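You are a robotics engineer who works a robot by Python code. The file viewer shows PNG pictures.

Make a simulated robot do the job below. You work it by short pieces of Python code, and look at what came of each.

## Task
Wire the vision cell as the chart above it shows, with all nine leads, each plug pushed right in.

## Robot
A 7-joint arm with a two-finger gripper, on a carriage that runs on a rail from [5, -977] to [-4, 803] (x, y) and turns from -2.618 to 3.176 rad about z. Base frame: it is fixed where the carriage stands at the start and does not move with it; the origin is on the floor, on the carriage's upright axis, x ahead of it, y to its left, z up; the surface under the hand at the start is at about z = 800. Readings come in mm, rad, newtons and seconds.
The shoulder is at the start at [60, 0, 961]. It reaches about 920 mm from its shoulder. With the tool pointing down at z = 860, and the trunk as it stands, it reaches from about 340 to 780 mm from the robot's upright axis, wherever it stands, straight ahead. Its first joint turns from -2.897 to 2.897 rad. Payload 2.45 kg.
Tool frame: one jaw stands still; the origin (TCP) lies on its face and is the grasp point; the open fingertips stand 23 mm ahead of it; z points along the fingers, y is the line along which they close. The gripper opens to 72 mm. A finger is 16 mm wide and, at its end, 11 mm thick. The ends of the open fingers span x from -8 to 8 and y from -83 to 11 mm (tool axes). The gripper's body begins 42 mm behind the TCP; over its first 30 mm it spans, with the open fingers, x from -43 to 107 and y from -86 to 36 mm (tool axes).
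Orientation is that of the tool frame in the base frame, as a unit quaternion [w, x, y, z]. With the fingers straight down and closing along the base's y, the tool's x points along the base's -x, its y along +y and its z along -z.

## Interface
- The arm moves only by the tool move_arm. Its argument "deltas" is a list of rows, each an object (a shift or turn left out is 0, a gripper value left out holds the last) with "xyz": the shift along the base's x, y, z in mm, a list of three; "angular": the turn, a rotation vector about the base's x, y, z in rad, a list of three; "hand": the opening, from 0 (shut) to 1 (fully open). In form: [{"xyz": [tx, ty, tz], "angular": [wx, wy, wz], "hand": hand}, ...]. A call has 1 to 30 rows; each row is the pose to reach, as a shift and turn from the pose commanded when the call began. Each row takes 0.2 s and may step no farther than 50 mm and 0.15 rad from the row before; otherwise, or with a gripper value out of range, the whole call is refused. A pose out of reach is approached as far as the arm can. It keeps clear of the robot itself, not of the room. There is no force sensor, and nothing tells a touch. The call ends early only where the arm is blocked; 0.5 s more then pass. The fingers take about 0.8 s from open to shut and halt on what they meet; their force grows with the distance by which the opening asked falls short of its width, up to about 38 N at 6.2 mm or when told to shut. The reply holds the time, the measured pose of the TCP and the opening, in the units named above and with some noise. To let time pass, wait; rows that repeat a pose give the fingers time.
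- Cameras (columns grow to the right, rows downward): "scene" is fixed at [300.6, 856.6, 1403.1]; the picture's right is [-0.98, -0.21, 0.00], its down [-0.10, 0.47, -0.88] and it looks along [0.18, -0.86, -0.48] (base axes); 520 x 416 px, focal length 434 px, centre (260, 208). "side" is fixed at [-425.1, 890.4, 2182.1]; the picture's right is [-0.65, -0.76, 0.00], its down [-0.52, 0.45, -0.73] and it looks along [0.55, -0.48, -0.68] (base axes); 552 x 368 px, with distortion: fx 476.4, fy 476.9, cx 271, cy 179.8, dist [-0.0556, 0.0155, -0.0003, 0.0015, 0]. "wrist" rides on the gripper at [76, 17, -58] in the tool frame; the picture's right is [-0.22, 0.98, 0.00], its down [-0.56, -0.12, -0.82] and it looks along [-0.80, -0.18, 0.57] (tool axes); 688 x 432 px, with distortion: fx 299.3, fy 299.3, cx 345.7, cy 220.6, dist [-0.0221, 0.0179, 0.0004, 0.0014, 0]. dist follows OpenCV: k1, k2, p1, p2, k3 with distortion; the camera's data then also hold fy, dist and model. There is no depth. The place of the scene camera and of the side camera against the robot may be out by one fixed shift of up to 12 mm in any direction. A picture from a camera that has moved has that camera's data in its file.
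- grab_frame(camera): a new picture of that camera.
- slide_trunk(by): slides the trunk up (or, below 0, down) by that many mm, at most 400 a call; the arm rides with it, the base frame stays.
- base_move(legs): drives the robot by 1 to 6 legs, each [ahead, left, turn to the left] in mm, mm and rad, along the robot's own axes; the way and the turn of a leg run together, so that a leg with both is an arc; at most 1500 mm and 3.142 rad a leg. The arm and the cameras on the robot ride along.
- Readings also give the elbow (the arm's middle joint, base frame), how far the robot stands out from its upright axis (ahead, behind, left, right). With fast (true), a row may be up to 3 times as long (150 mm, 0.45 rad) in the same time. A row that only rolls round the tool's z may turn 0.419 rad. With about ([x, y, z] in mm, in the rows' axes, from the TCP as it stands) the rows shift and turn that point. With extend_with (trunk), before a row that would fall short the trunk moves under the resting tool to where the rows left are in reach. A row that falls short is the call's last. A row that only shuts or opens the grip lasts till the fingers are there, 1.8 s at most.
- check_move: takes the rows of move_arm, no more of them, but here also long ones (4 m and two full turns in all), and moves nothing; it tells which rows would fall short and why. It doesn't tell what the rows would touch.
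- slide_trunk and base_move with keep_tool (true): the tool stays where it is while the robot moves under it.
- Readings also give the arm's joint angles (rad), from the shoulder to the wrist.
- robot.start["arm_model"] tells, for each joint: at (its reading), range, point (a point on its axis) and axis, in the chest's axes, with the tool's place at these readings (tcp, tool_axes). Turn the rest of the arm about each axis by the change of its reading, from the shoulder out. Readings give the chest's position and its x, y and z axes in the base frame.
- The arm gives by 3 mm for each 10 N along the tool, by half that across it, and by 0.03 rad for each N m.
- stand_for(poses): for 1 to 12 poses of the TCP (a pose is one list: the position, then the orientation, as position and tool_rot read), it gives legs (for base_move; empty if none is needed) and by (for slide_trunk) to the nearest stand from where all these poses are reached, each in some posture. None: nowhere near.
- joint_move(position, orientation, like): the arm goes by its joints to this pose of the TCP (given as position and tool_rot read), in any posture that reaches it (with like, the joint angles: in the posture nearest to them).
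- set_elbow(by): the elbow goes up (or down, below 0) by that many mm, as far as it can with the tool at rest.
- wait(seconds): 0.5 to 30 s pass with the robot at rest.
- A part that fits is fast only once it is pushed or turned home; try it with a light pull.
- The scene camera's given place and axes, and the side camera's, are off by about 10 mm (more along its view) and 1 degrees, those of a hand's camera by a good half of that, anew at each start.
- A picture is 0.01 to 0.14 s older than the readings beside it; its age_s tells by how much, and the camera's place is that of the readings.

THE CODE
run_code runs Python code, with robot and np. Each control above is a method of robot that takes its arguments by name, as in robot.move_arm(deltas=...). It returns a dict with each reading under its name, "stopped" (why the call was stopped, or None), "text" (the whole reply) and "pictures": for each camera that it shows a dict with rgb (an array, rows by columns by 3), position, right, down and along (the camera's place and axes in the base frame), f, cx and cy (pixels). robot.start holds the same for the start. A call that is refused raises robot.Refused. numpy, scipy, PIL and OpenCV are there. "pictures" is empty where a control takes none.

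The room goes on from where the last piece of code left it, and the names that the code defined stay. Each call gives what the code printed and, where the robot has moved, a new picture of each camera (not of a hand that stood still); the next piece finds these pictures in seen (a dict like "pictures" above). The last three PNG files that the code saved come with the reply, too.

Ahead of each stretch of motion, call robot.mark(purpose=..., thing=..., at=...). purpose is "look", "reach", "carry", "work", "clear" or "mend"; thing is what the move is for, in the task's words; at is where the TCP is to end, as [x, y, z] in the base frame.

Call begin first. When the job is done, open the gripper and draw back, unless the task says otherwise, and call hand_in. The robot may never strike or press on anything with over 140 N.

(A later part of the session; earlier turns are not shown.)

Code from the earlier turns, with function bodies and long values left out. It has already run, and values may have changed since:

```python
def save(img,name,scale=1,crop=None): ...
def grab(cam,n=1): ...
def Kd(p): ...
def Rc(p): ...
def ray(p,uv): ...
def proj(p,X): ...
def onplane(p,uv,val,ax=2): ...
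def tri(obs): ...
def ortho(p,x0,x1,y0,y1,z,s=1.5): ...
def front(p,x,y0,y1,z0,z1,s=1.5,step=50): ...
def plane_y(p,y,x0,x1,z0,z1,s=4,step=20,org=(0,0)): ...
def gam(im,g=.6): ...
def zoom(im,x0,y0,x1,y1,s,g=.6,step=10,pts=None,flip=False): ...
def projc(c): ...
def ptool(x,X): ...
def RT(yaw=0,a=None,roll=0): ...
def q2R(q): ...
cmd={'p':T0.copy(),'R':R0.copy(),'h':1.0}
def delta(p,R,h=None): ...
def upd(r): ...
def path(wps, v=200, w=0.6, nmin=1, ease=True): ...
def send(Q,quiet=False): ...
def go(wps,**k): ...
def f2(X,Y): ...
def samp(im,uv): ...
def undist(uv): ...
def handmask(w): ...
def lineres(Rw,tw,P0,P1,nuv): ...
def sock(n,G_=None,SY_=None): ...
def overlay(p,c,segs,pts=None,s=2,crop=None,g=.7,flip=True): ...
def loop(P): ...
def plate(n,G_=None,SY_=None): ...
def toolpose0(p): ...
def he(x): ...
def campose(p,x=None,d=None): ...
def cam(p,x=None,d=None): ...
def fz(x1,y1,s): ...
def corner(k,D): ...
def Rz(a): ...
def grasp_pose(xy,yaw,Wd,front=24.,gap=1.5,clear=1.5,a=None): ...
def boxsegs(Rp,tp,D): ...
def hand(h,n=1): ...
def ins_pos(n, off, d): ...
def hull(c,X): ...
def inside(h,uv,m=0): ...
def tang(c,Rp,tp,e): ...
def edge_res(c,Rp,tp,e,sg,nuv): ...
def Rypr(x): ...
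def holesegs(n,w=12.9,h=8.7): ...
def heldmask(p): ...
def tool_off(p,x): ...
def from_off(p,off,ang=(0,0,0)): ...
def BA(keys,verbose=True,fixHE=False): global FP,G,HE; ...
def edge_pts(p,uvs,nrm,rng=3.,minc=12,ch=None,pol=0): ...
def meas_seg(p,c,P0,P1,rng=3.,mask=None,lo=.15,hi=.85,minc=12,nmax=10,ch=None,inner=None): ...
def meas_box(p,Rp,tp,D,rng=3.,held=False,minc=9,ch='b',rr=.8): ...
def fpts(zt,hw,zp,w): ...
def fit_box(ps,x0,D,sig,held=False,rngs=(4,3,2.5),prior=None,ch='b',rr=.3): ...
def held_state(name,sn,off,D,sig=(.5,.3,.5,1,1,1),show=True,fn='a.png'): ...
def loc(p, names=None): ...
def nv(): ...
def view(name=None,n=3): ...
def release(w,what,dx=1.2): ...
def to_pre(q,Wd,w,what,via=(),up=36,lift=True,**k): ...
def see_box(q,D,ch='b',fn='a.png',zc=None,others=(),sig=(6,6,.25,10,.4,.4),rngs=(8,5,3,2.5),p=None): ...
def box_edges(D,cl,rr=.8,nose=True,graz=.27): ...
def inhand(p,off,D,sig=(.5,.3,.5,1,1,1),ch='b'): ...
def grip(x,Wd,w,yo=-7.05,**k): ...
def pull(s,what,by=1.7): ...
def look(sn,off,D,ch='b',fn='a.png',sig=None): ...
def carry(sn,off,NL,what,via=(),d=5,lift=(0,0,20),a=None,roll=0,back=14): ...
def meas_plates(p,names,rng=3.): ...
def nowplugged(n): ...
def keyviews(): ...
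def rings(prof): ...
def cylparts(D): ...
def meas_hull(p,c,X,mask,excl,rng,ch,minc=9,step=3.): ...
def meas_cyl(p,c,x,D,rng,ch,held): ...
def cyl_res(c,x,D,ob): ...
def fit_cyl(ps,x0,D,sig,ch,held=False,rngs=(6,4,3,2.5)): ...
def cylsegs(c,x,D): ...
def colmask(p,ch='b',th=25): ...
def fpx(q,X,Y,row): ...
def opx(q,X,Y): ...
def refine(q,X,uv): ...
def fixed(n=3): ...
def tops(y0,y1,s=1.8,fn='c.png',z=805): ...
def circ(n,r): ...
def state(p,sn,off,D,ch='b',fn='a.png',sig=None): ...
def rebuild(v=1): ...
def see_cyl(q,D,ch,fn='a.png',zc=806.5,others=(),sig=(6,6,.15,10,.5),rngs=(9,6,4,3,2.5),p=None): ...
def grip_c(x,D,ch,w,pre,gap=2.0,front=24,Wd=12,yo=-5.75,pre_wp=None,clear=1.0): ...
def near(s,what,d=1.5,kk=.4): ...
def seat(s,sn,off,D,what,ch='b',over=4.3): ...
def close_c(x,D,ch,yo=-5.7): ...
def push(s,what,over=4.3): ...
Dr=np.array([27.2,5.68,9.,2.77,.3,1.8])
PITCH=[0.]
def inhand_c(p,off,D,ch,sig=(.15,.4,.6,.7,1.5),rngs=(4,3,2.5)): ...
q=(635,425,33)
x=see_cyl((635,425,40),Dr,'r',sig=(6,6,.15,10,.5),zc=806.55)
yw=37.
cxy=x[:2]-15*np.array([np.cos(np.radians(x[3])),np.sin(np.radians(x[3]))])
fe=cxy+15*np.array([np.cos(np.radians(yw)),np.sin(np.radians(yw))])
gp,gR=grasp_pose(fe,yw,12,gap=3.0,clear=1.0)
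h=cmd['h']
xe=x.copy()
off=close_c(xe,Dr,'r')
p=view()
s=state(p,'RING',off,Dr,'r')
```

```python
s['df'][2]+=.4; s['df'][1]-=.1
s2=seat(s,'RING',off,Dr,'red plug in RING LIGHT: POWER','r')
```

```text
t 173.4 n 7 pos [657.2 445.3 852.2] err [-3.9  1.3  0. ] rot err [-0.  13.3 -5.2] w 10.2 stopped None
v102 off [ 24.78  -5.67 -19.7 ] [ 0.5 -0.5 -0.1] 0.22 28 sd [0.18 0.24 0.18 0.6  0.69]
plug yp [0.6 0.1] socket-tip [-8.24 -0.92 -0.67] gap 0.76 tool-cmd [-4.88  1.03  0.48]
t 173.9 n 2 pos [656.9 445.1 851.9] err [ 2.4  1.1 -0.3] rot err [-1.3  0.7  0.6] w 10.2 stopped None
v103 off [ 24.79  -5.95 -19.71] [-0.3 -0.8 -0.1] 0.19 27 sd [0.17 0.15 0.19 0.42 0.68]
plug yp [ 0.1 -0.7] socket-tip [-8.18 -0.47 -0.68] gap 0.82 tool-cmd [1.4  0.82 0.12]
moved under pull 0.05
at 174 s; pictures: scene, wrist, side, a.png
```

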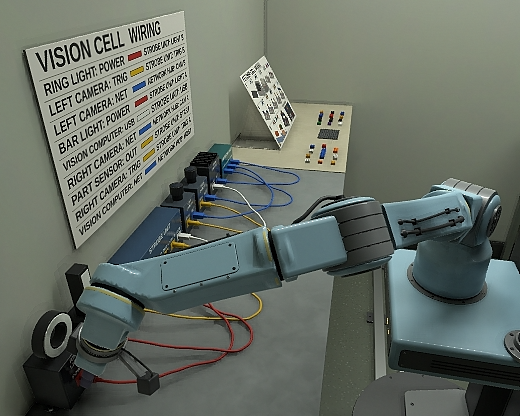

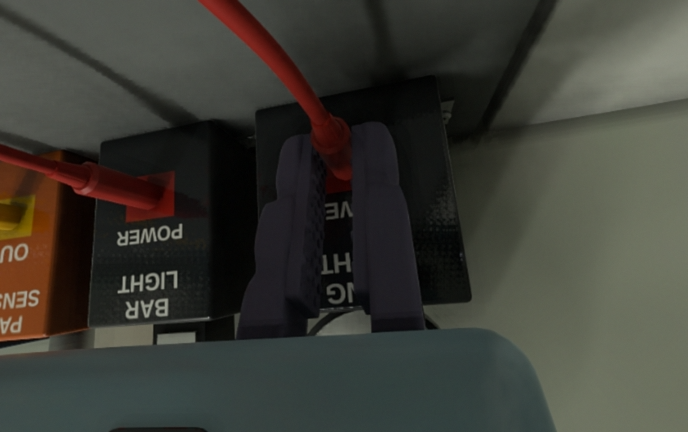

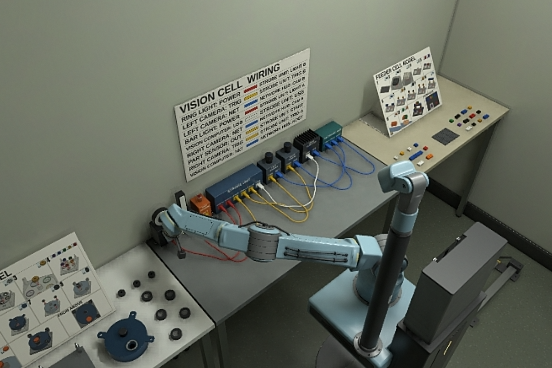

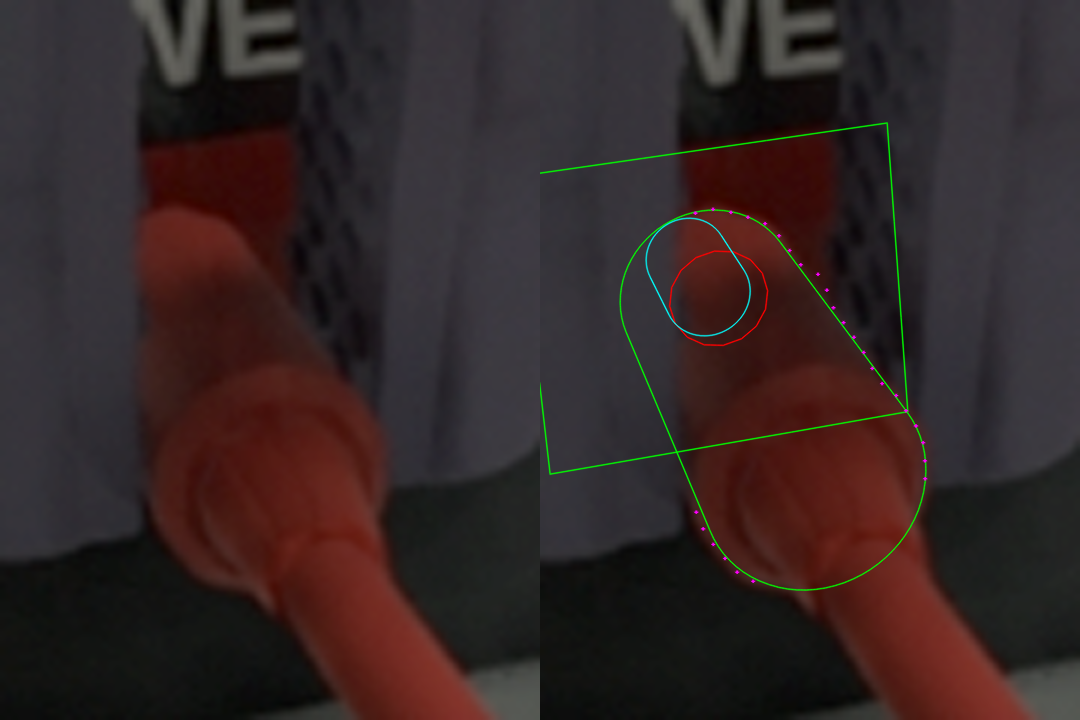

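```python
nowplugged('RING'); release(17,'red plug in RING LIGHT: POWER')
robot.mark(purpose='clear',thing='the wired vision cell',at=[520,380,980])
r=go([(cmd['p']+[-12,0,26],cmd['R'],None),(np.array([520.,380,980]),RT(0),1.0)],v=200)
from PIL import Image
pa=robot.grab_frame(camera='scene')['pictures']['scene']['rgb']; pb=robot.grab_frame(camera='side')['pictures']['side']['rgb']; pw=robot.grab_frame(camera='wrist')['pictures']['wrist']['rgb']
Image.fromarray(pa[130:416,10:330]).resize((1280,1144),Image.LANCZOS).save('a.png')
Image.fromarray(pb[110:280,140:380]).resize((1440,1020),Image.LANCZOS).save('b.png')
Image.fromarray(pw[::-1,::-1]).resize((1376,864),Image.LANCZOS).save('c.png')
```

```text
t 176.6 n 8 pos [521.2 379.5 979.8] err [ 1.2 -0.5 -0.2] rot err [ 5.4 -3.2  3.3] w 72.1 stopped None
at 177 s; pictures: scene, wrist, side, a.png, b.png, c.png
```

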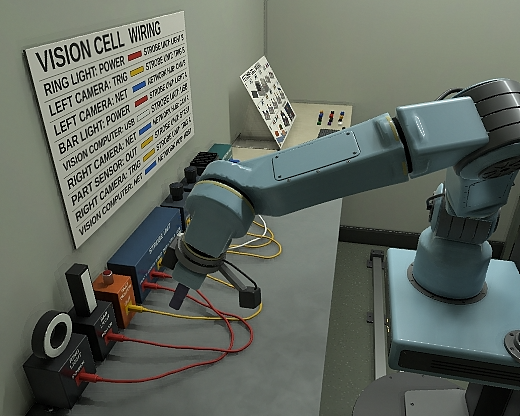

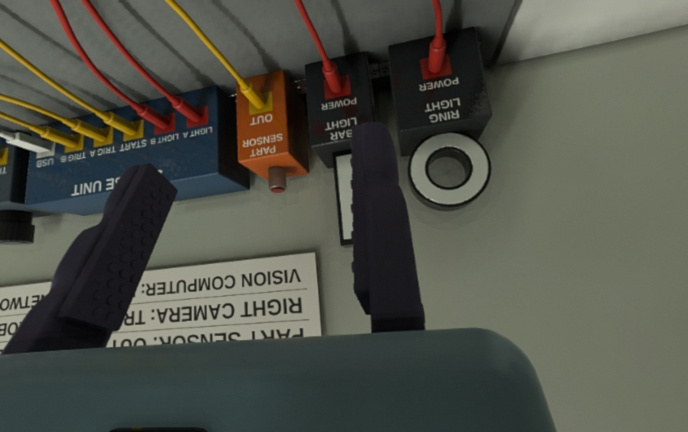

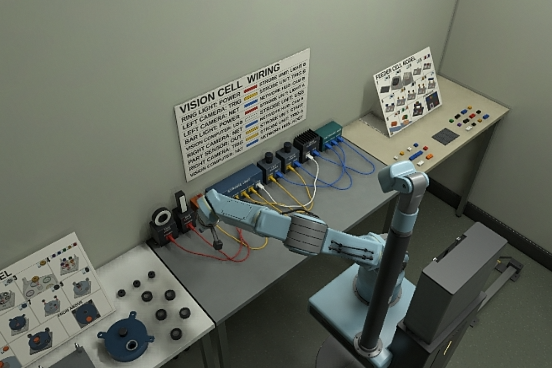

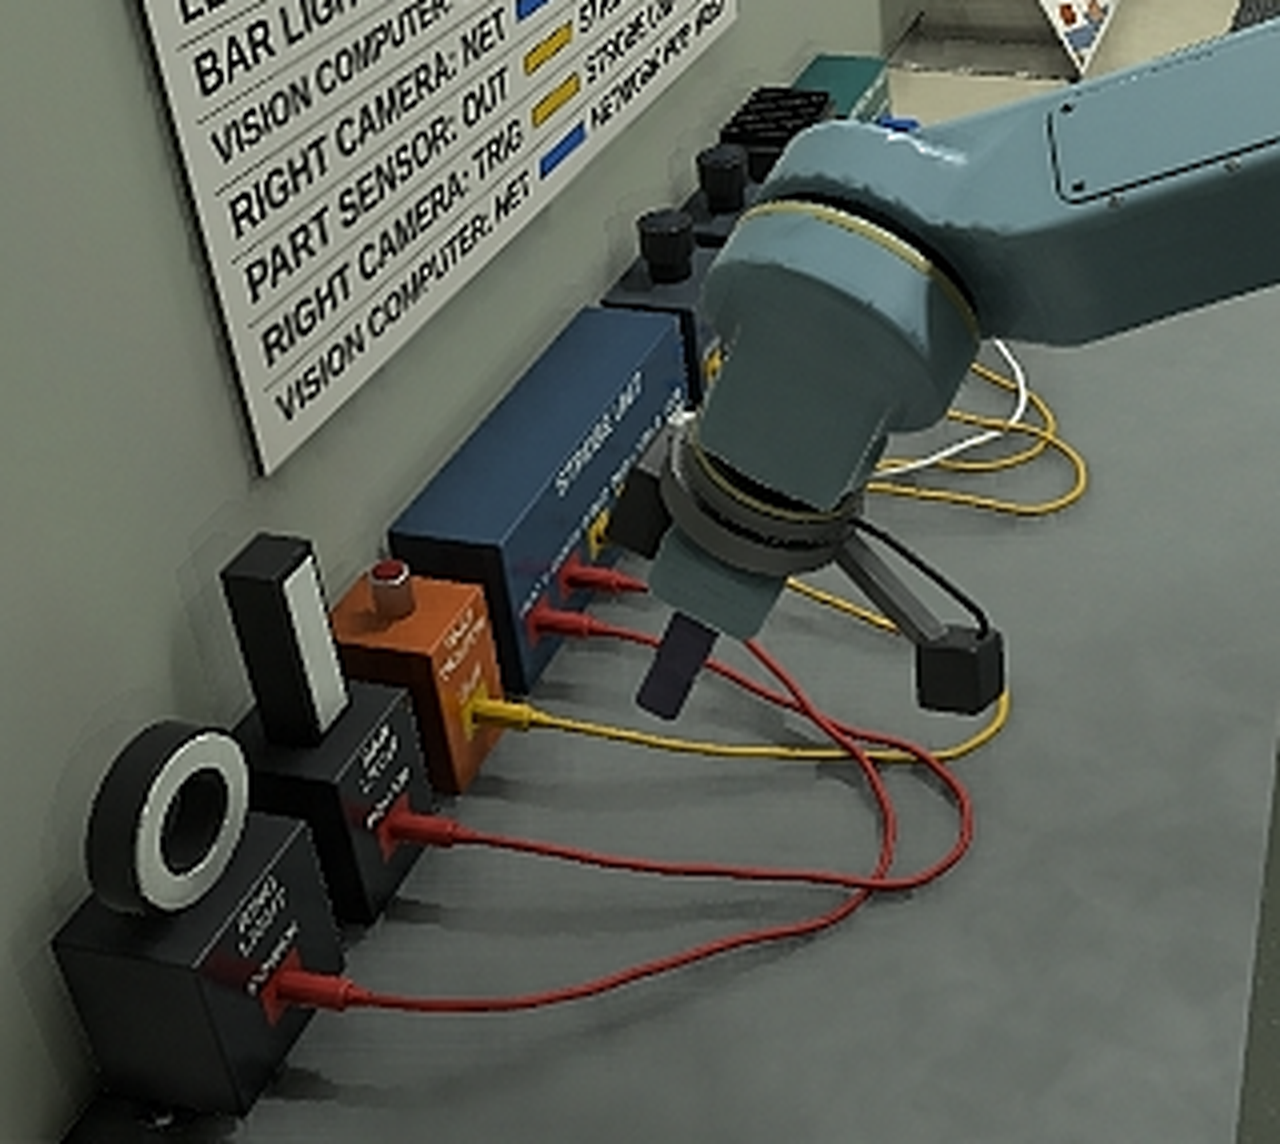

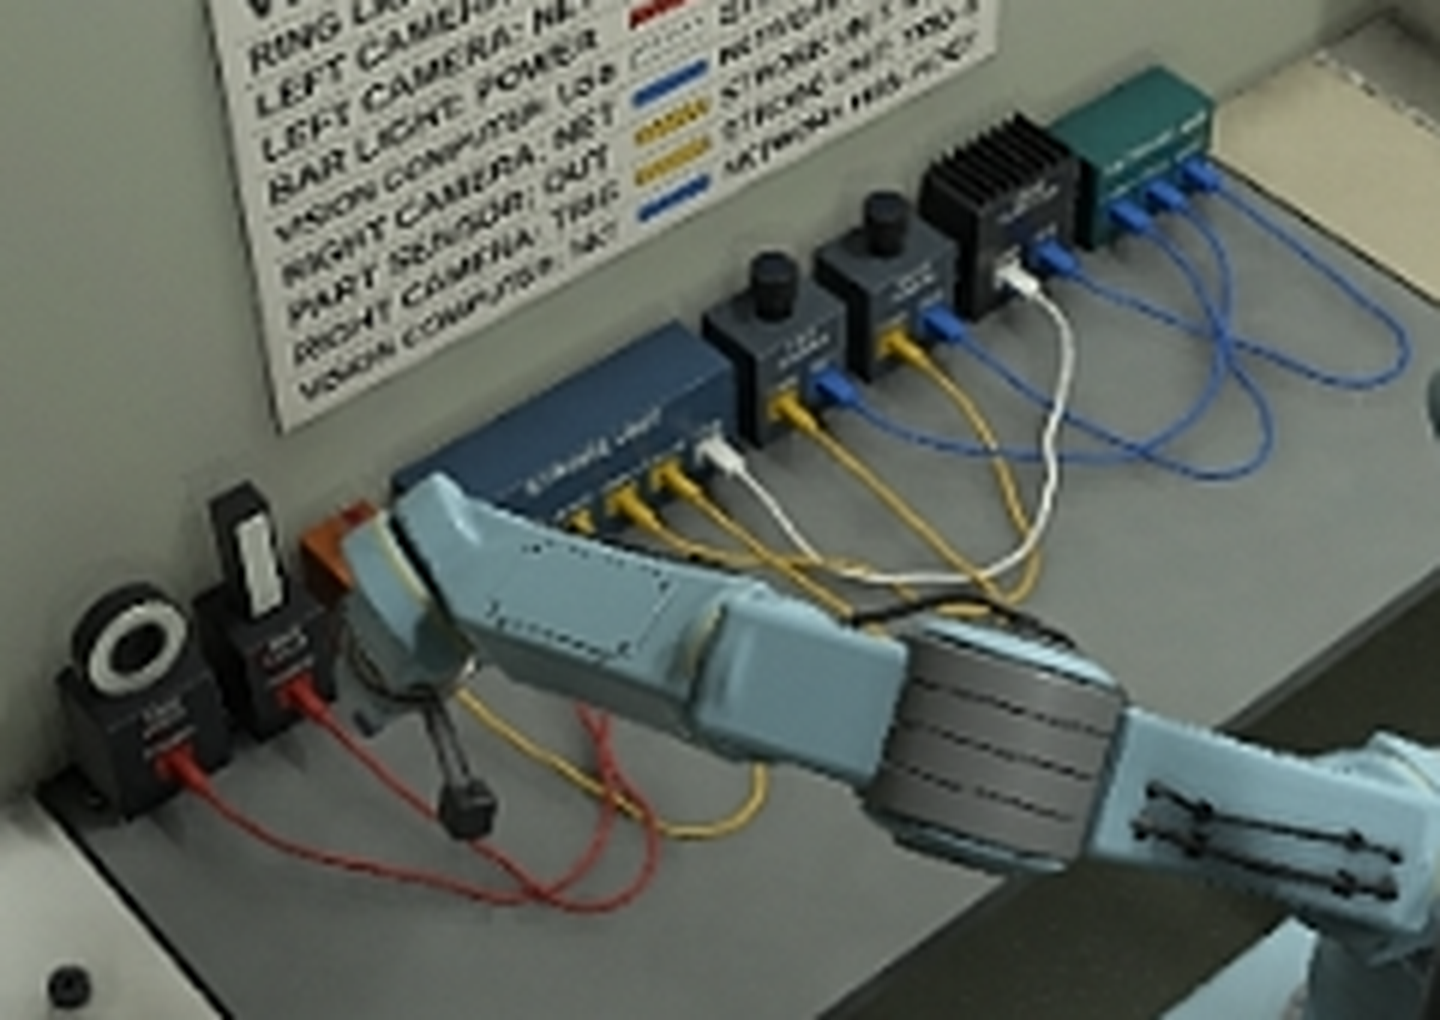

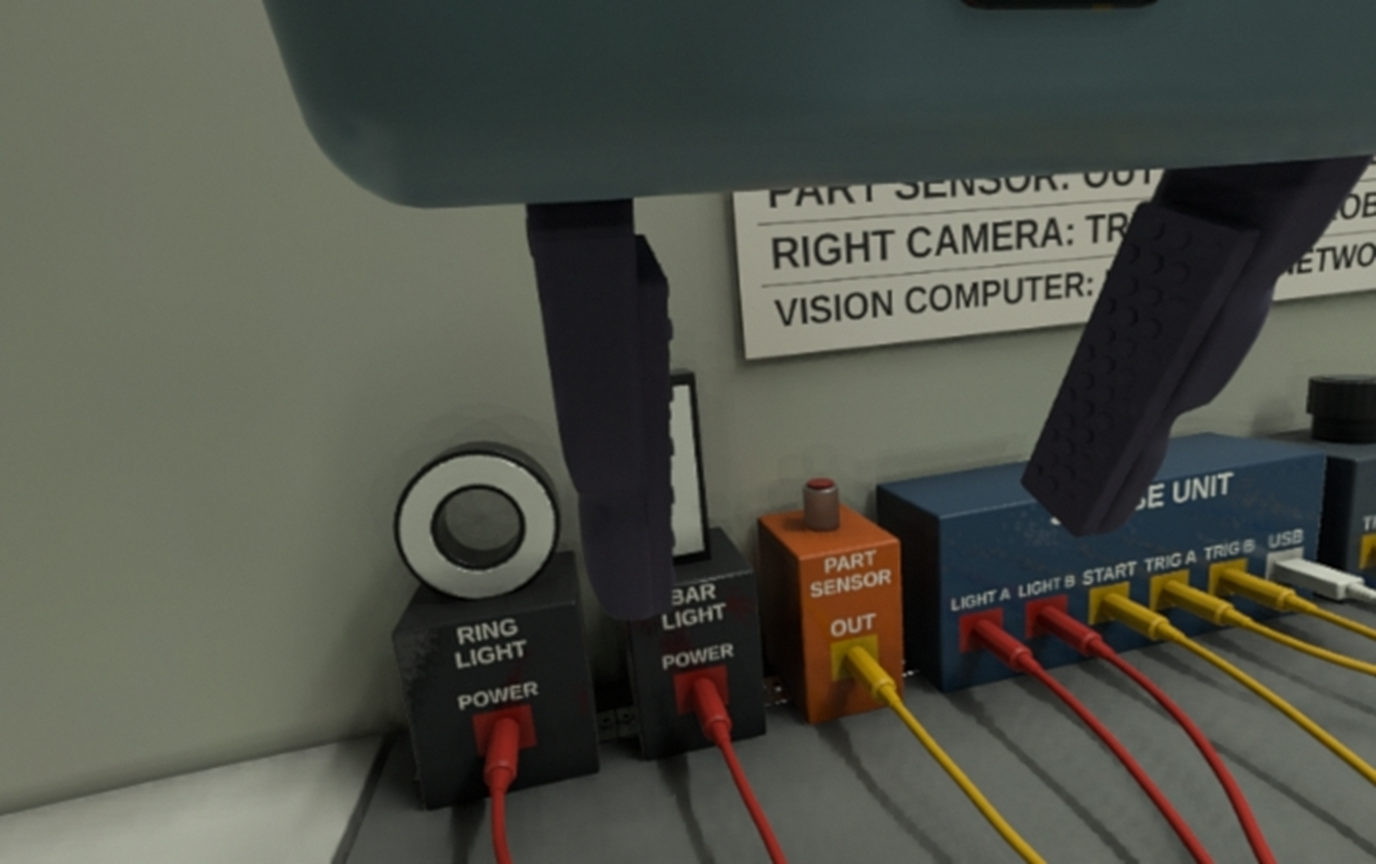

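```python
def avg(c,n=8): return np.mean([robot.grab_frame(camera=c)['pictures'][c]['rgb'].astype(float) for _ in range(n)],0)
W=avg('wrist',5); S=avg('side',8); C=avg('scene',6)
g=lambda a:(255*(np.clip(a,0,255)/255)**.75).astype(np.uint8)
Image.fromarray(g(W[::-1,::-1][260:420,220:688])).resize((1872,640),Image.BICUBIC).save('a.png')
Image.fromarray(g(S[115:215,235:380])).resize((1450,1000),Image.LANCZOS).save('b.png')
Image.fromarray(g(C[5:255,20:200])).resize((1080,1500),Image.LANCZOS).save('c.png')
```

```text
at 177 s; pictures: a.png, b.png, c.png
```

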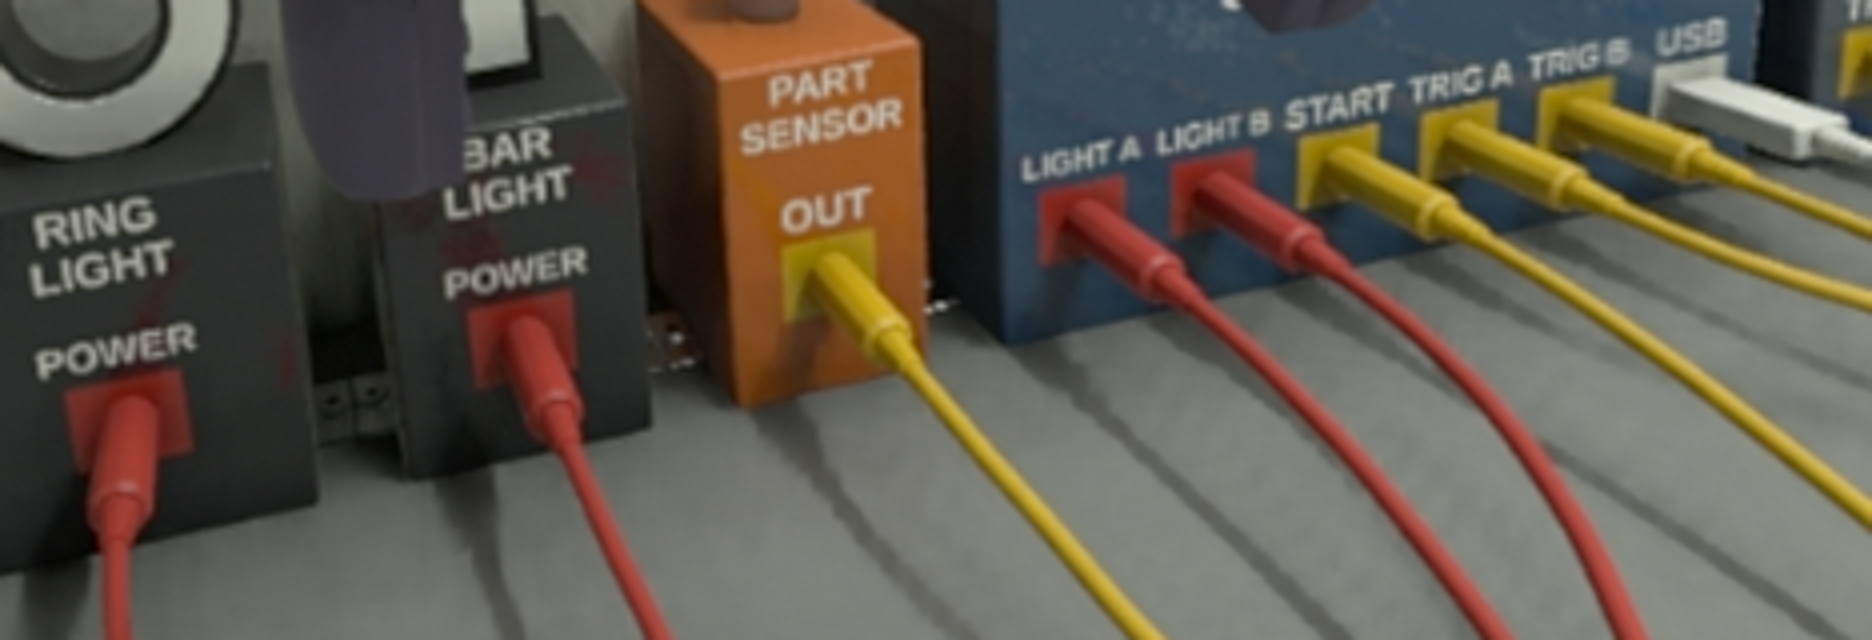

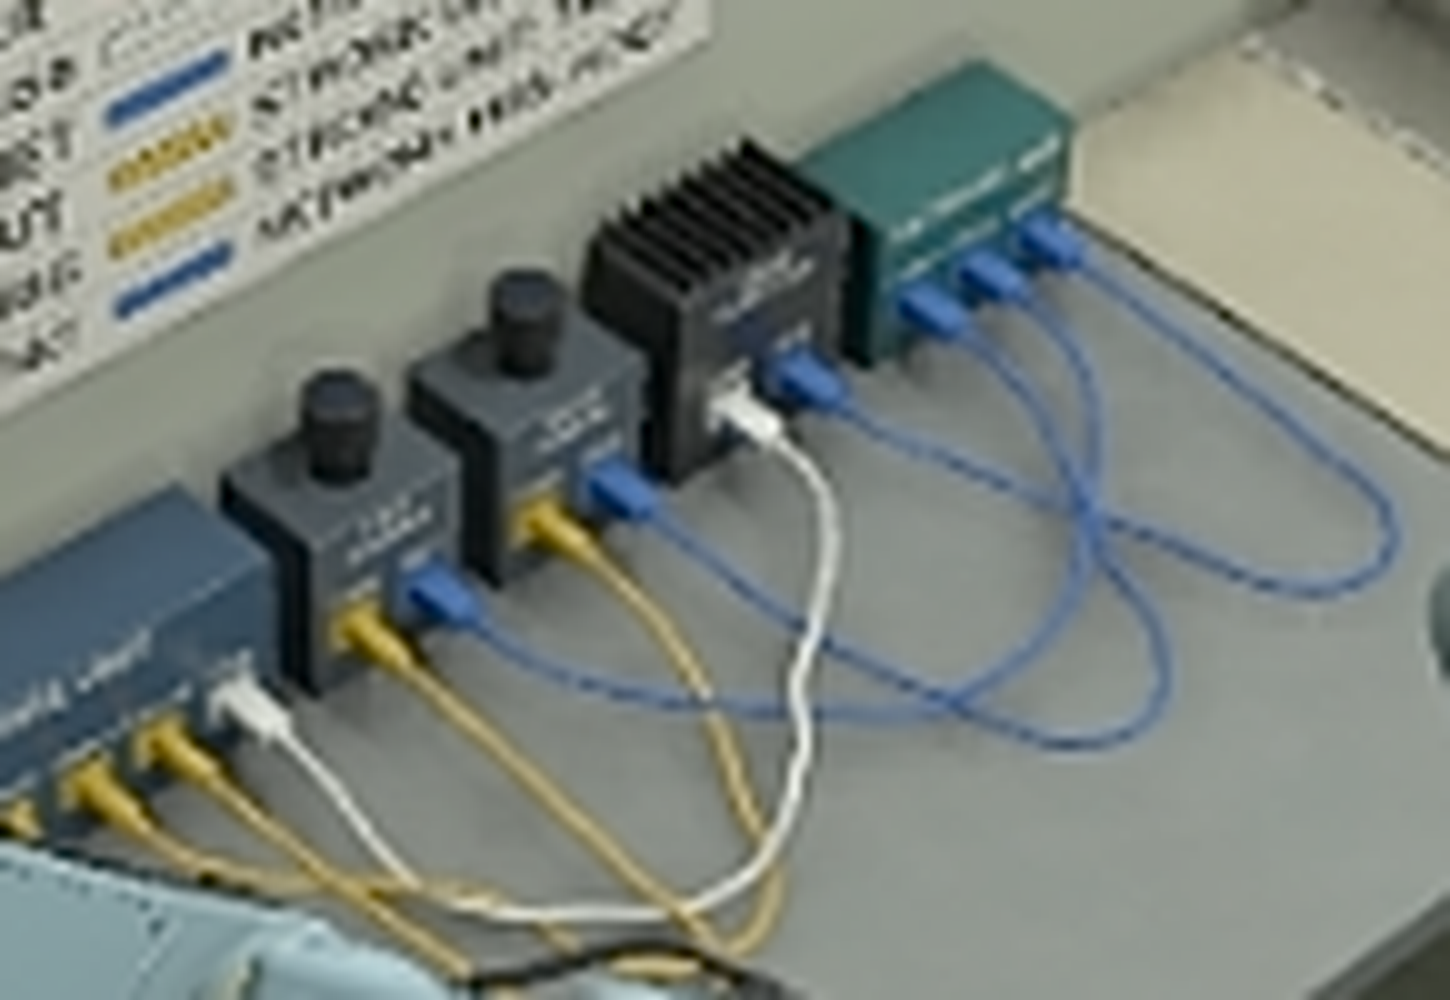

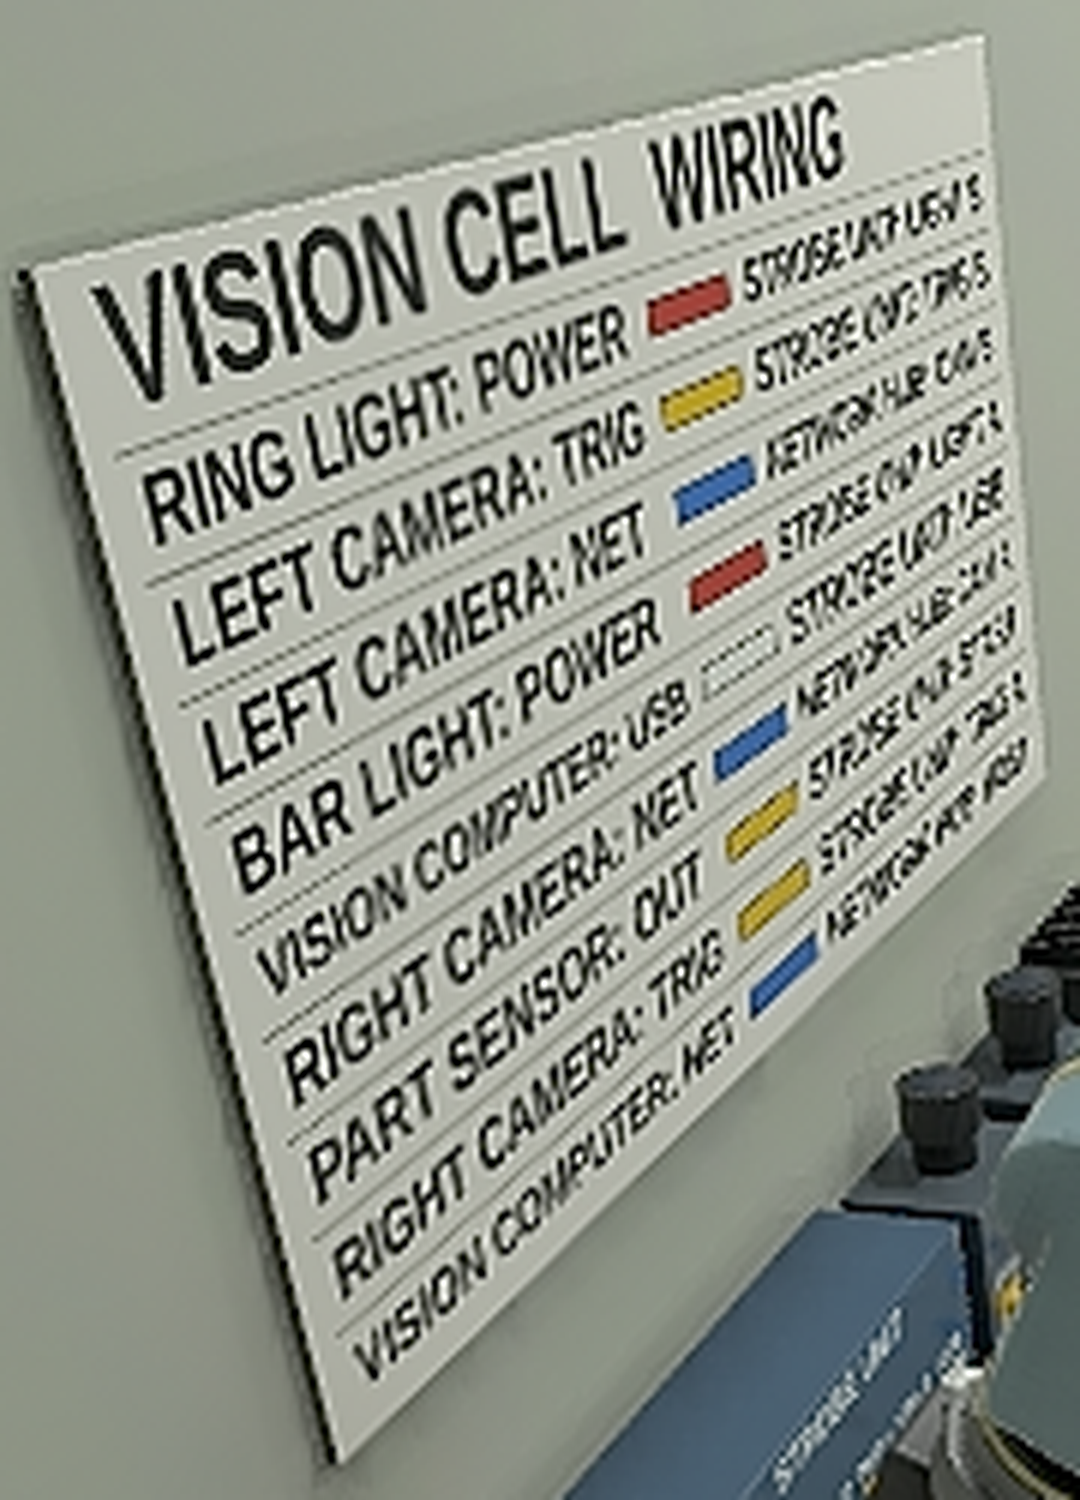

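Request:
hand_in()

```text
Handed in.
```

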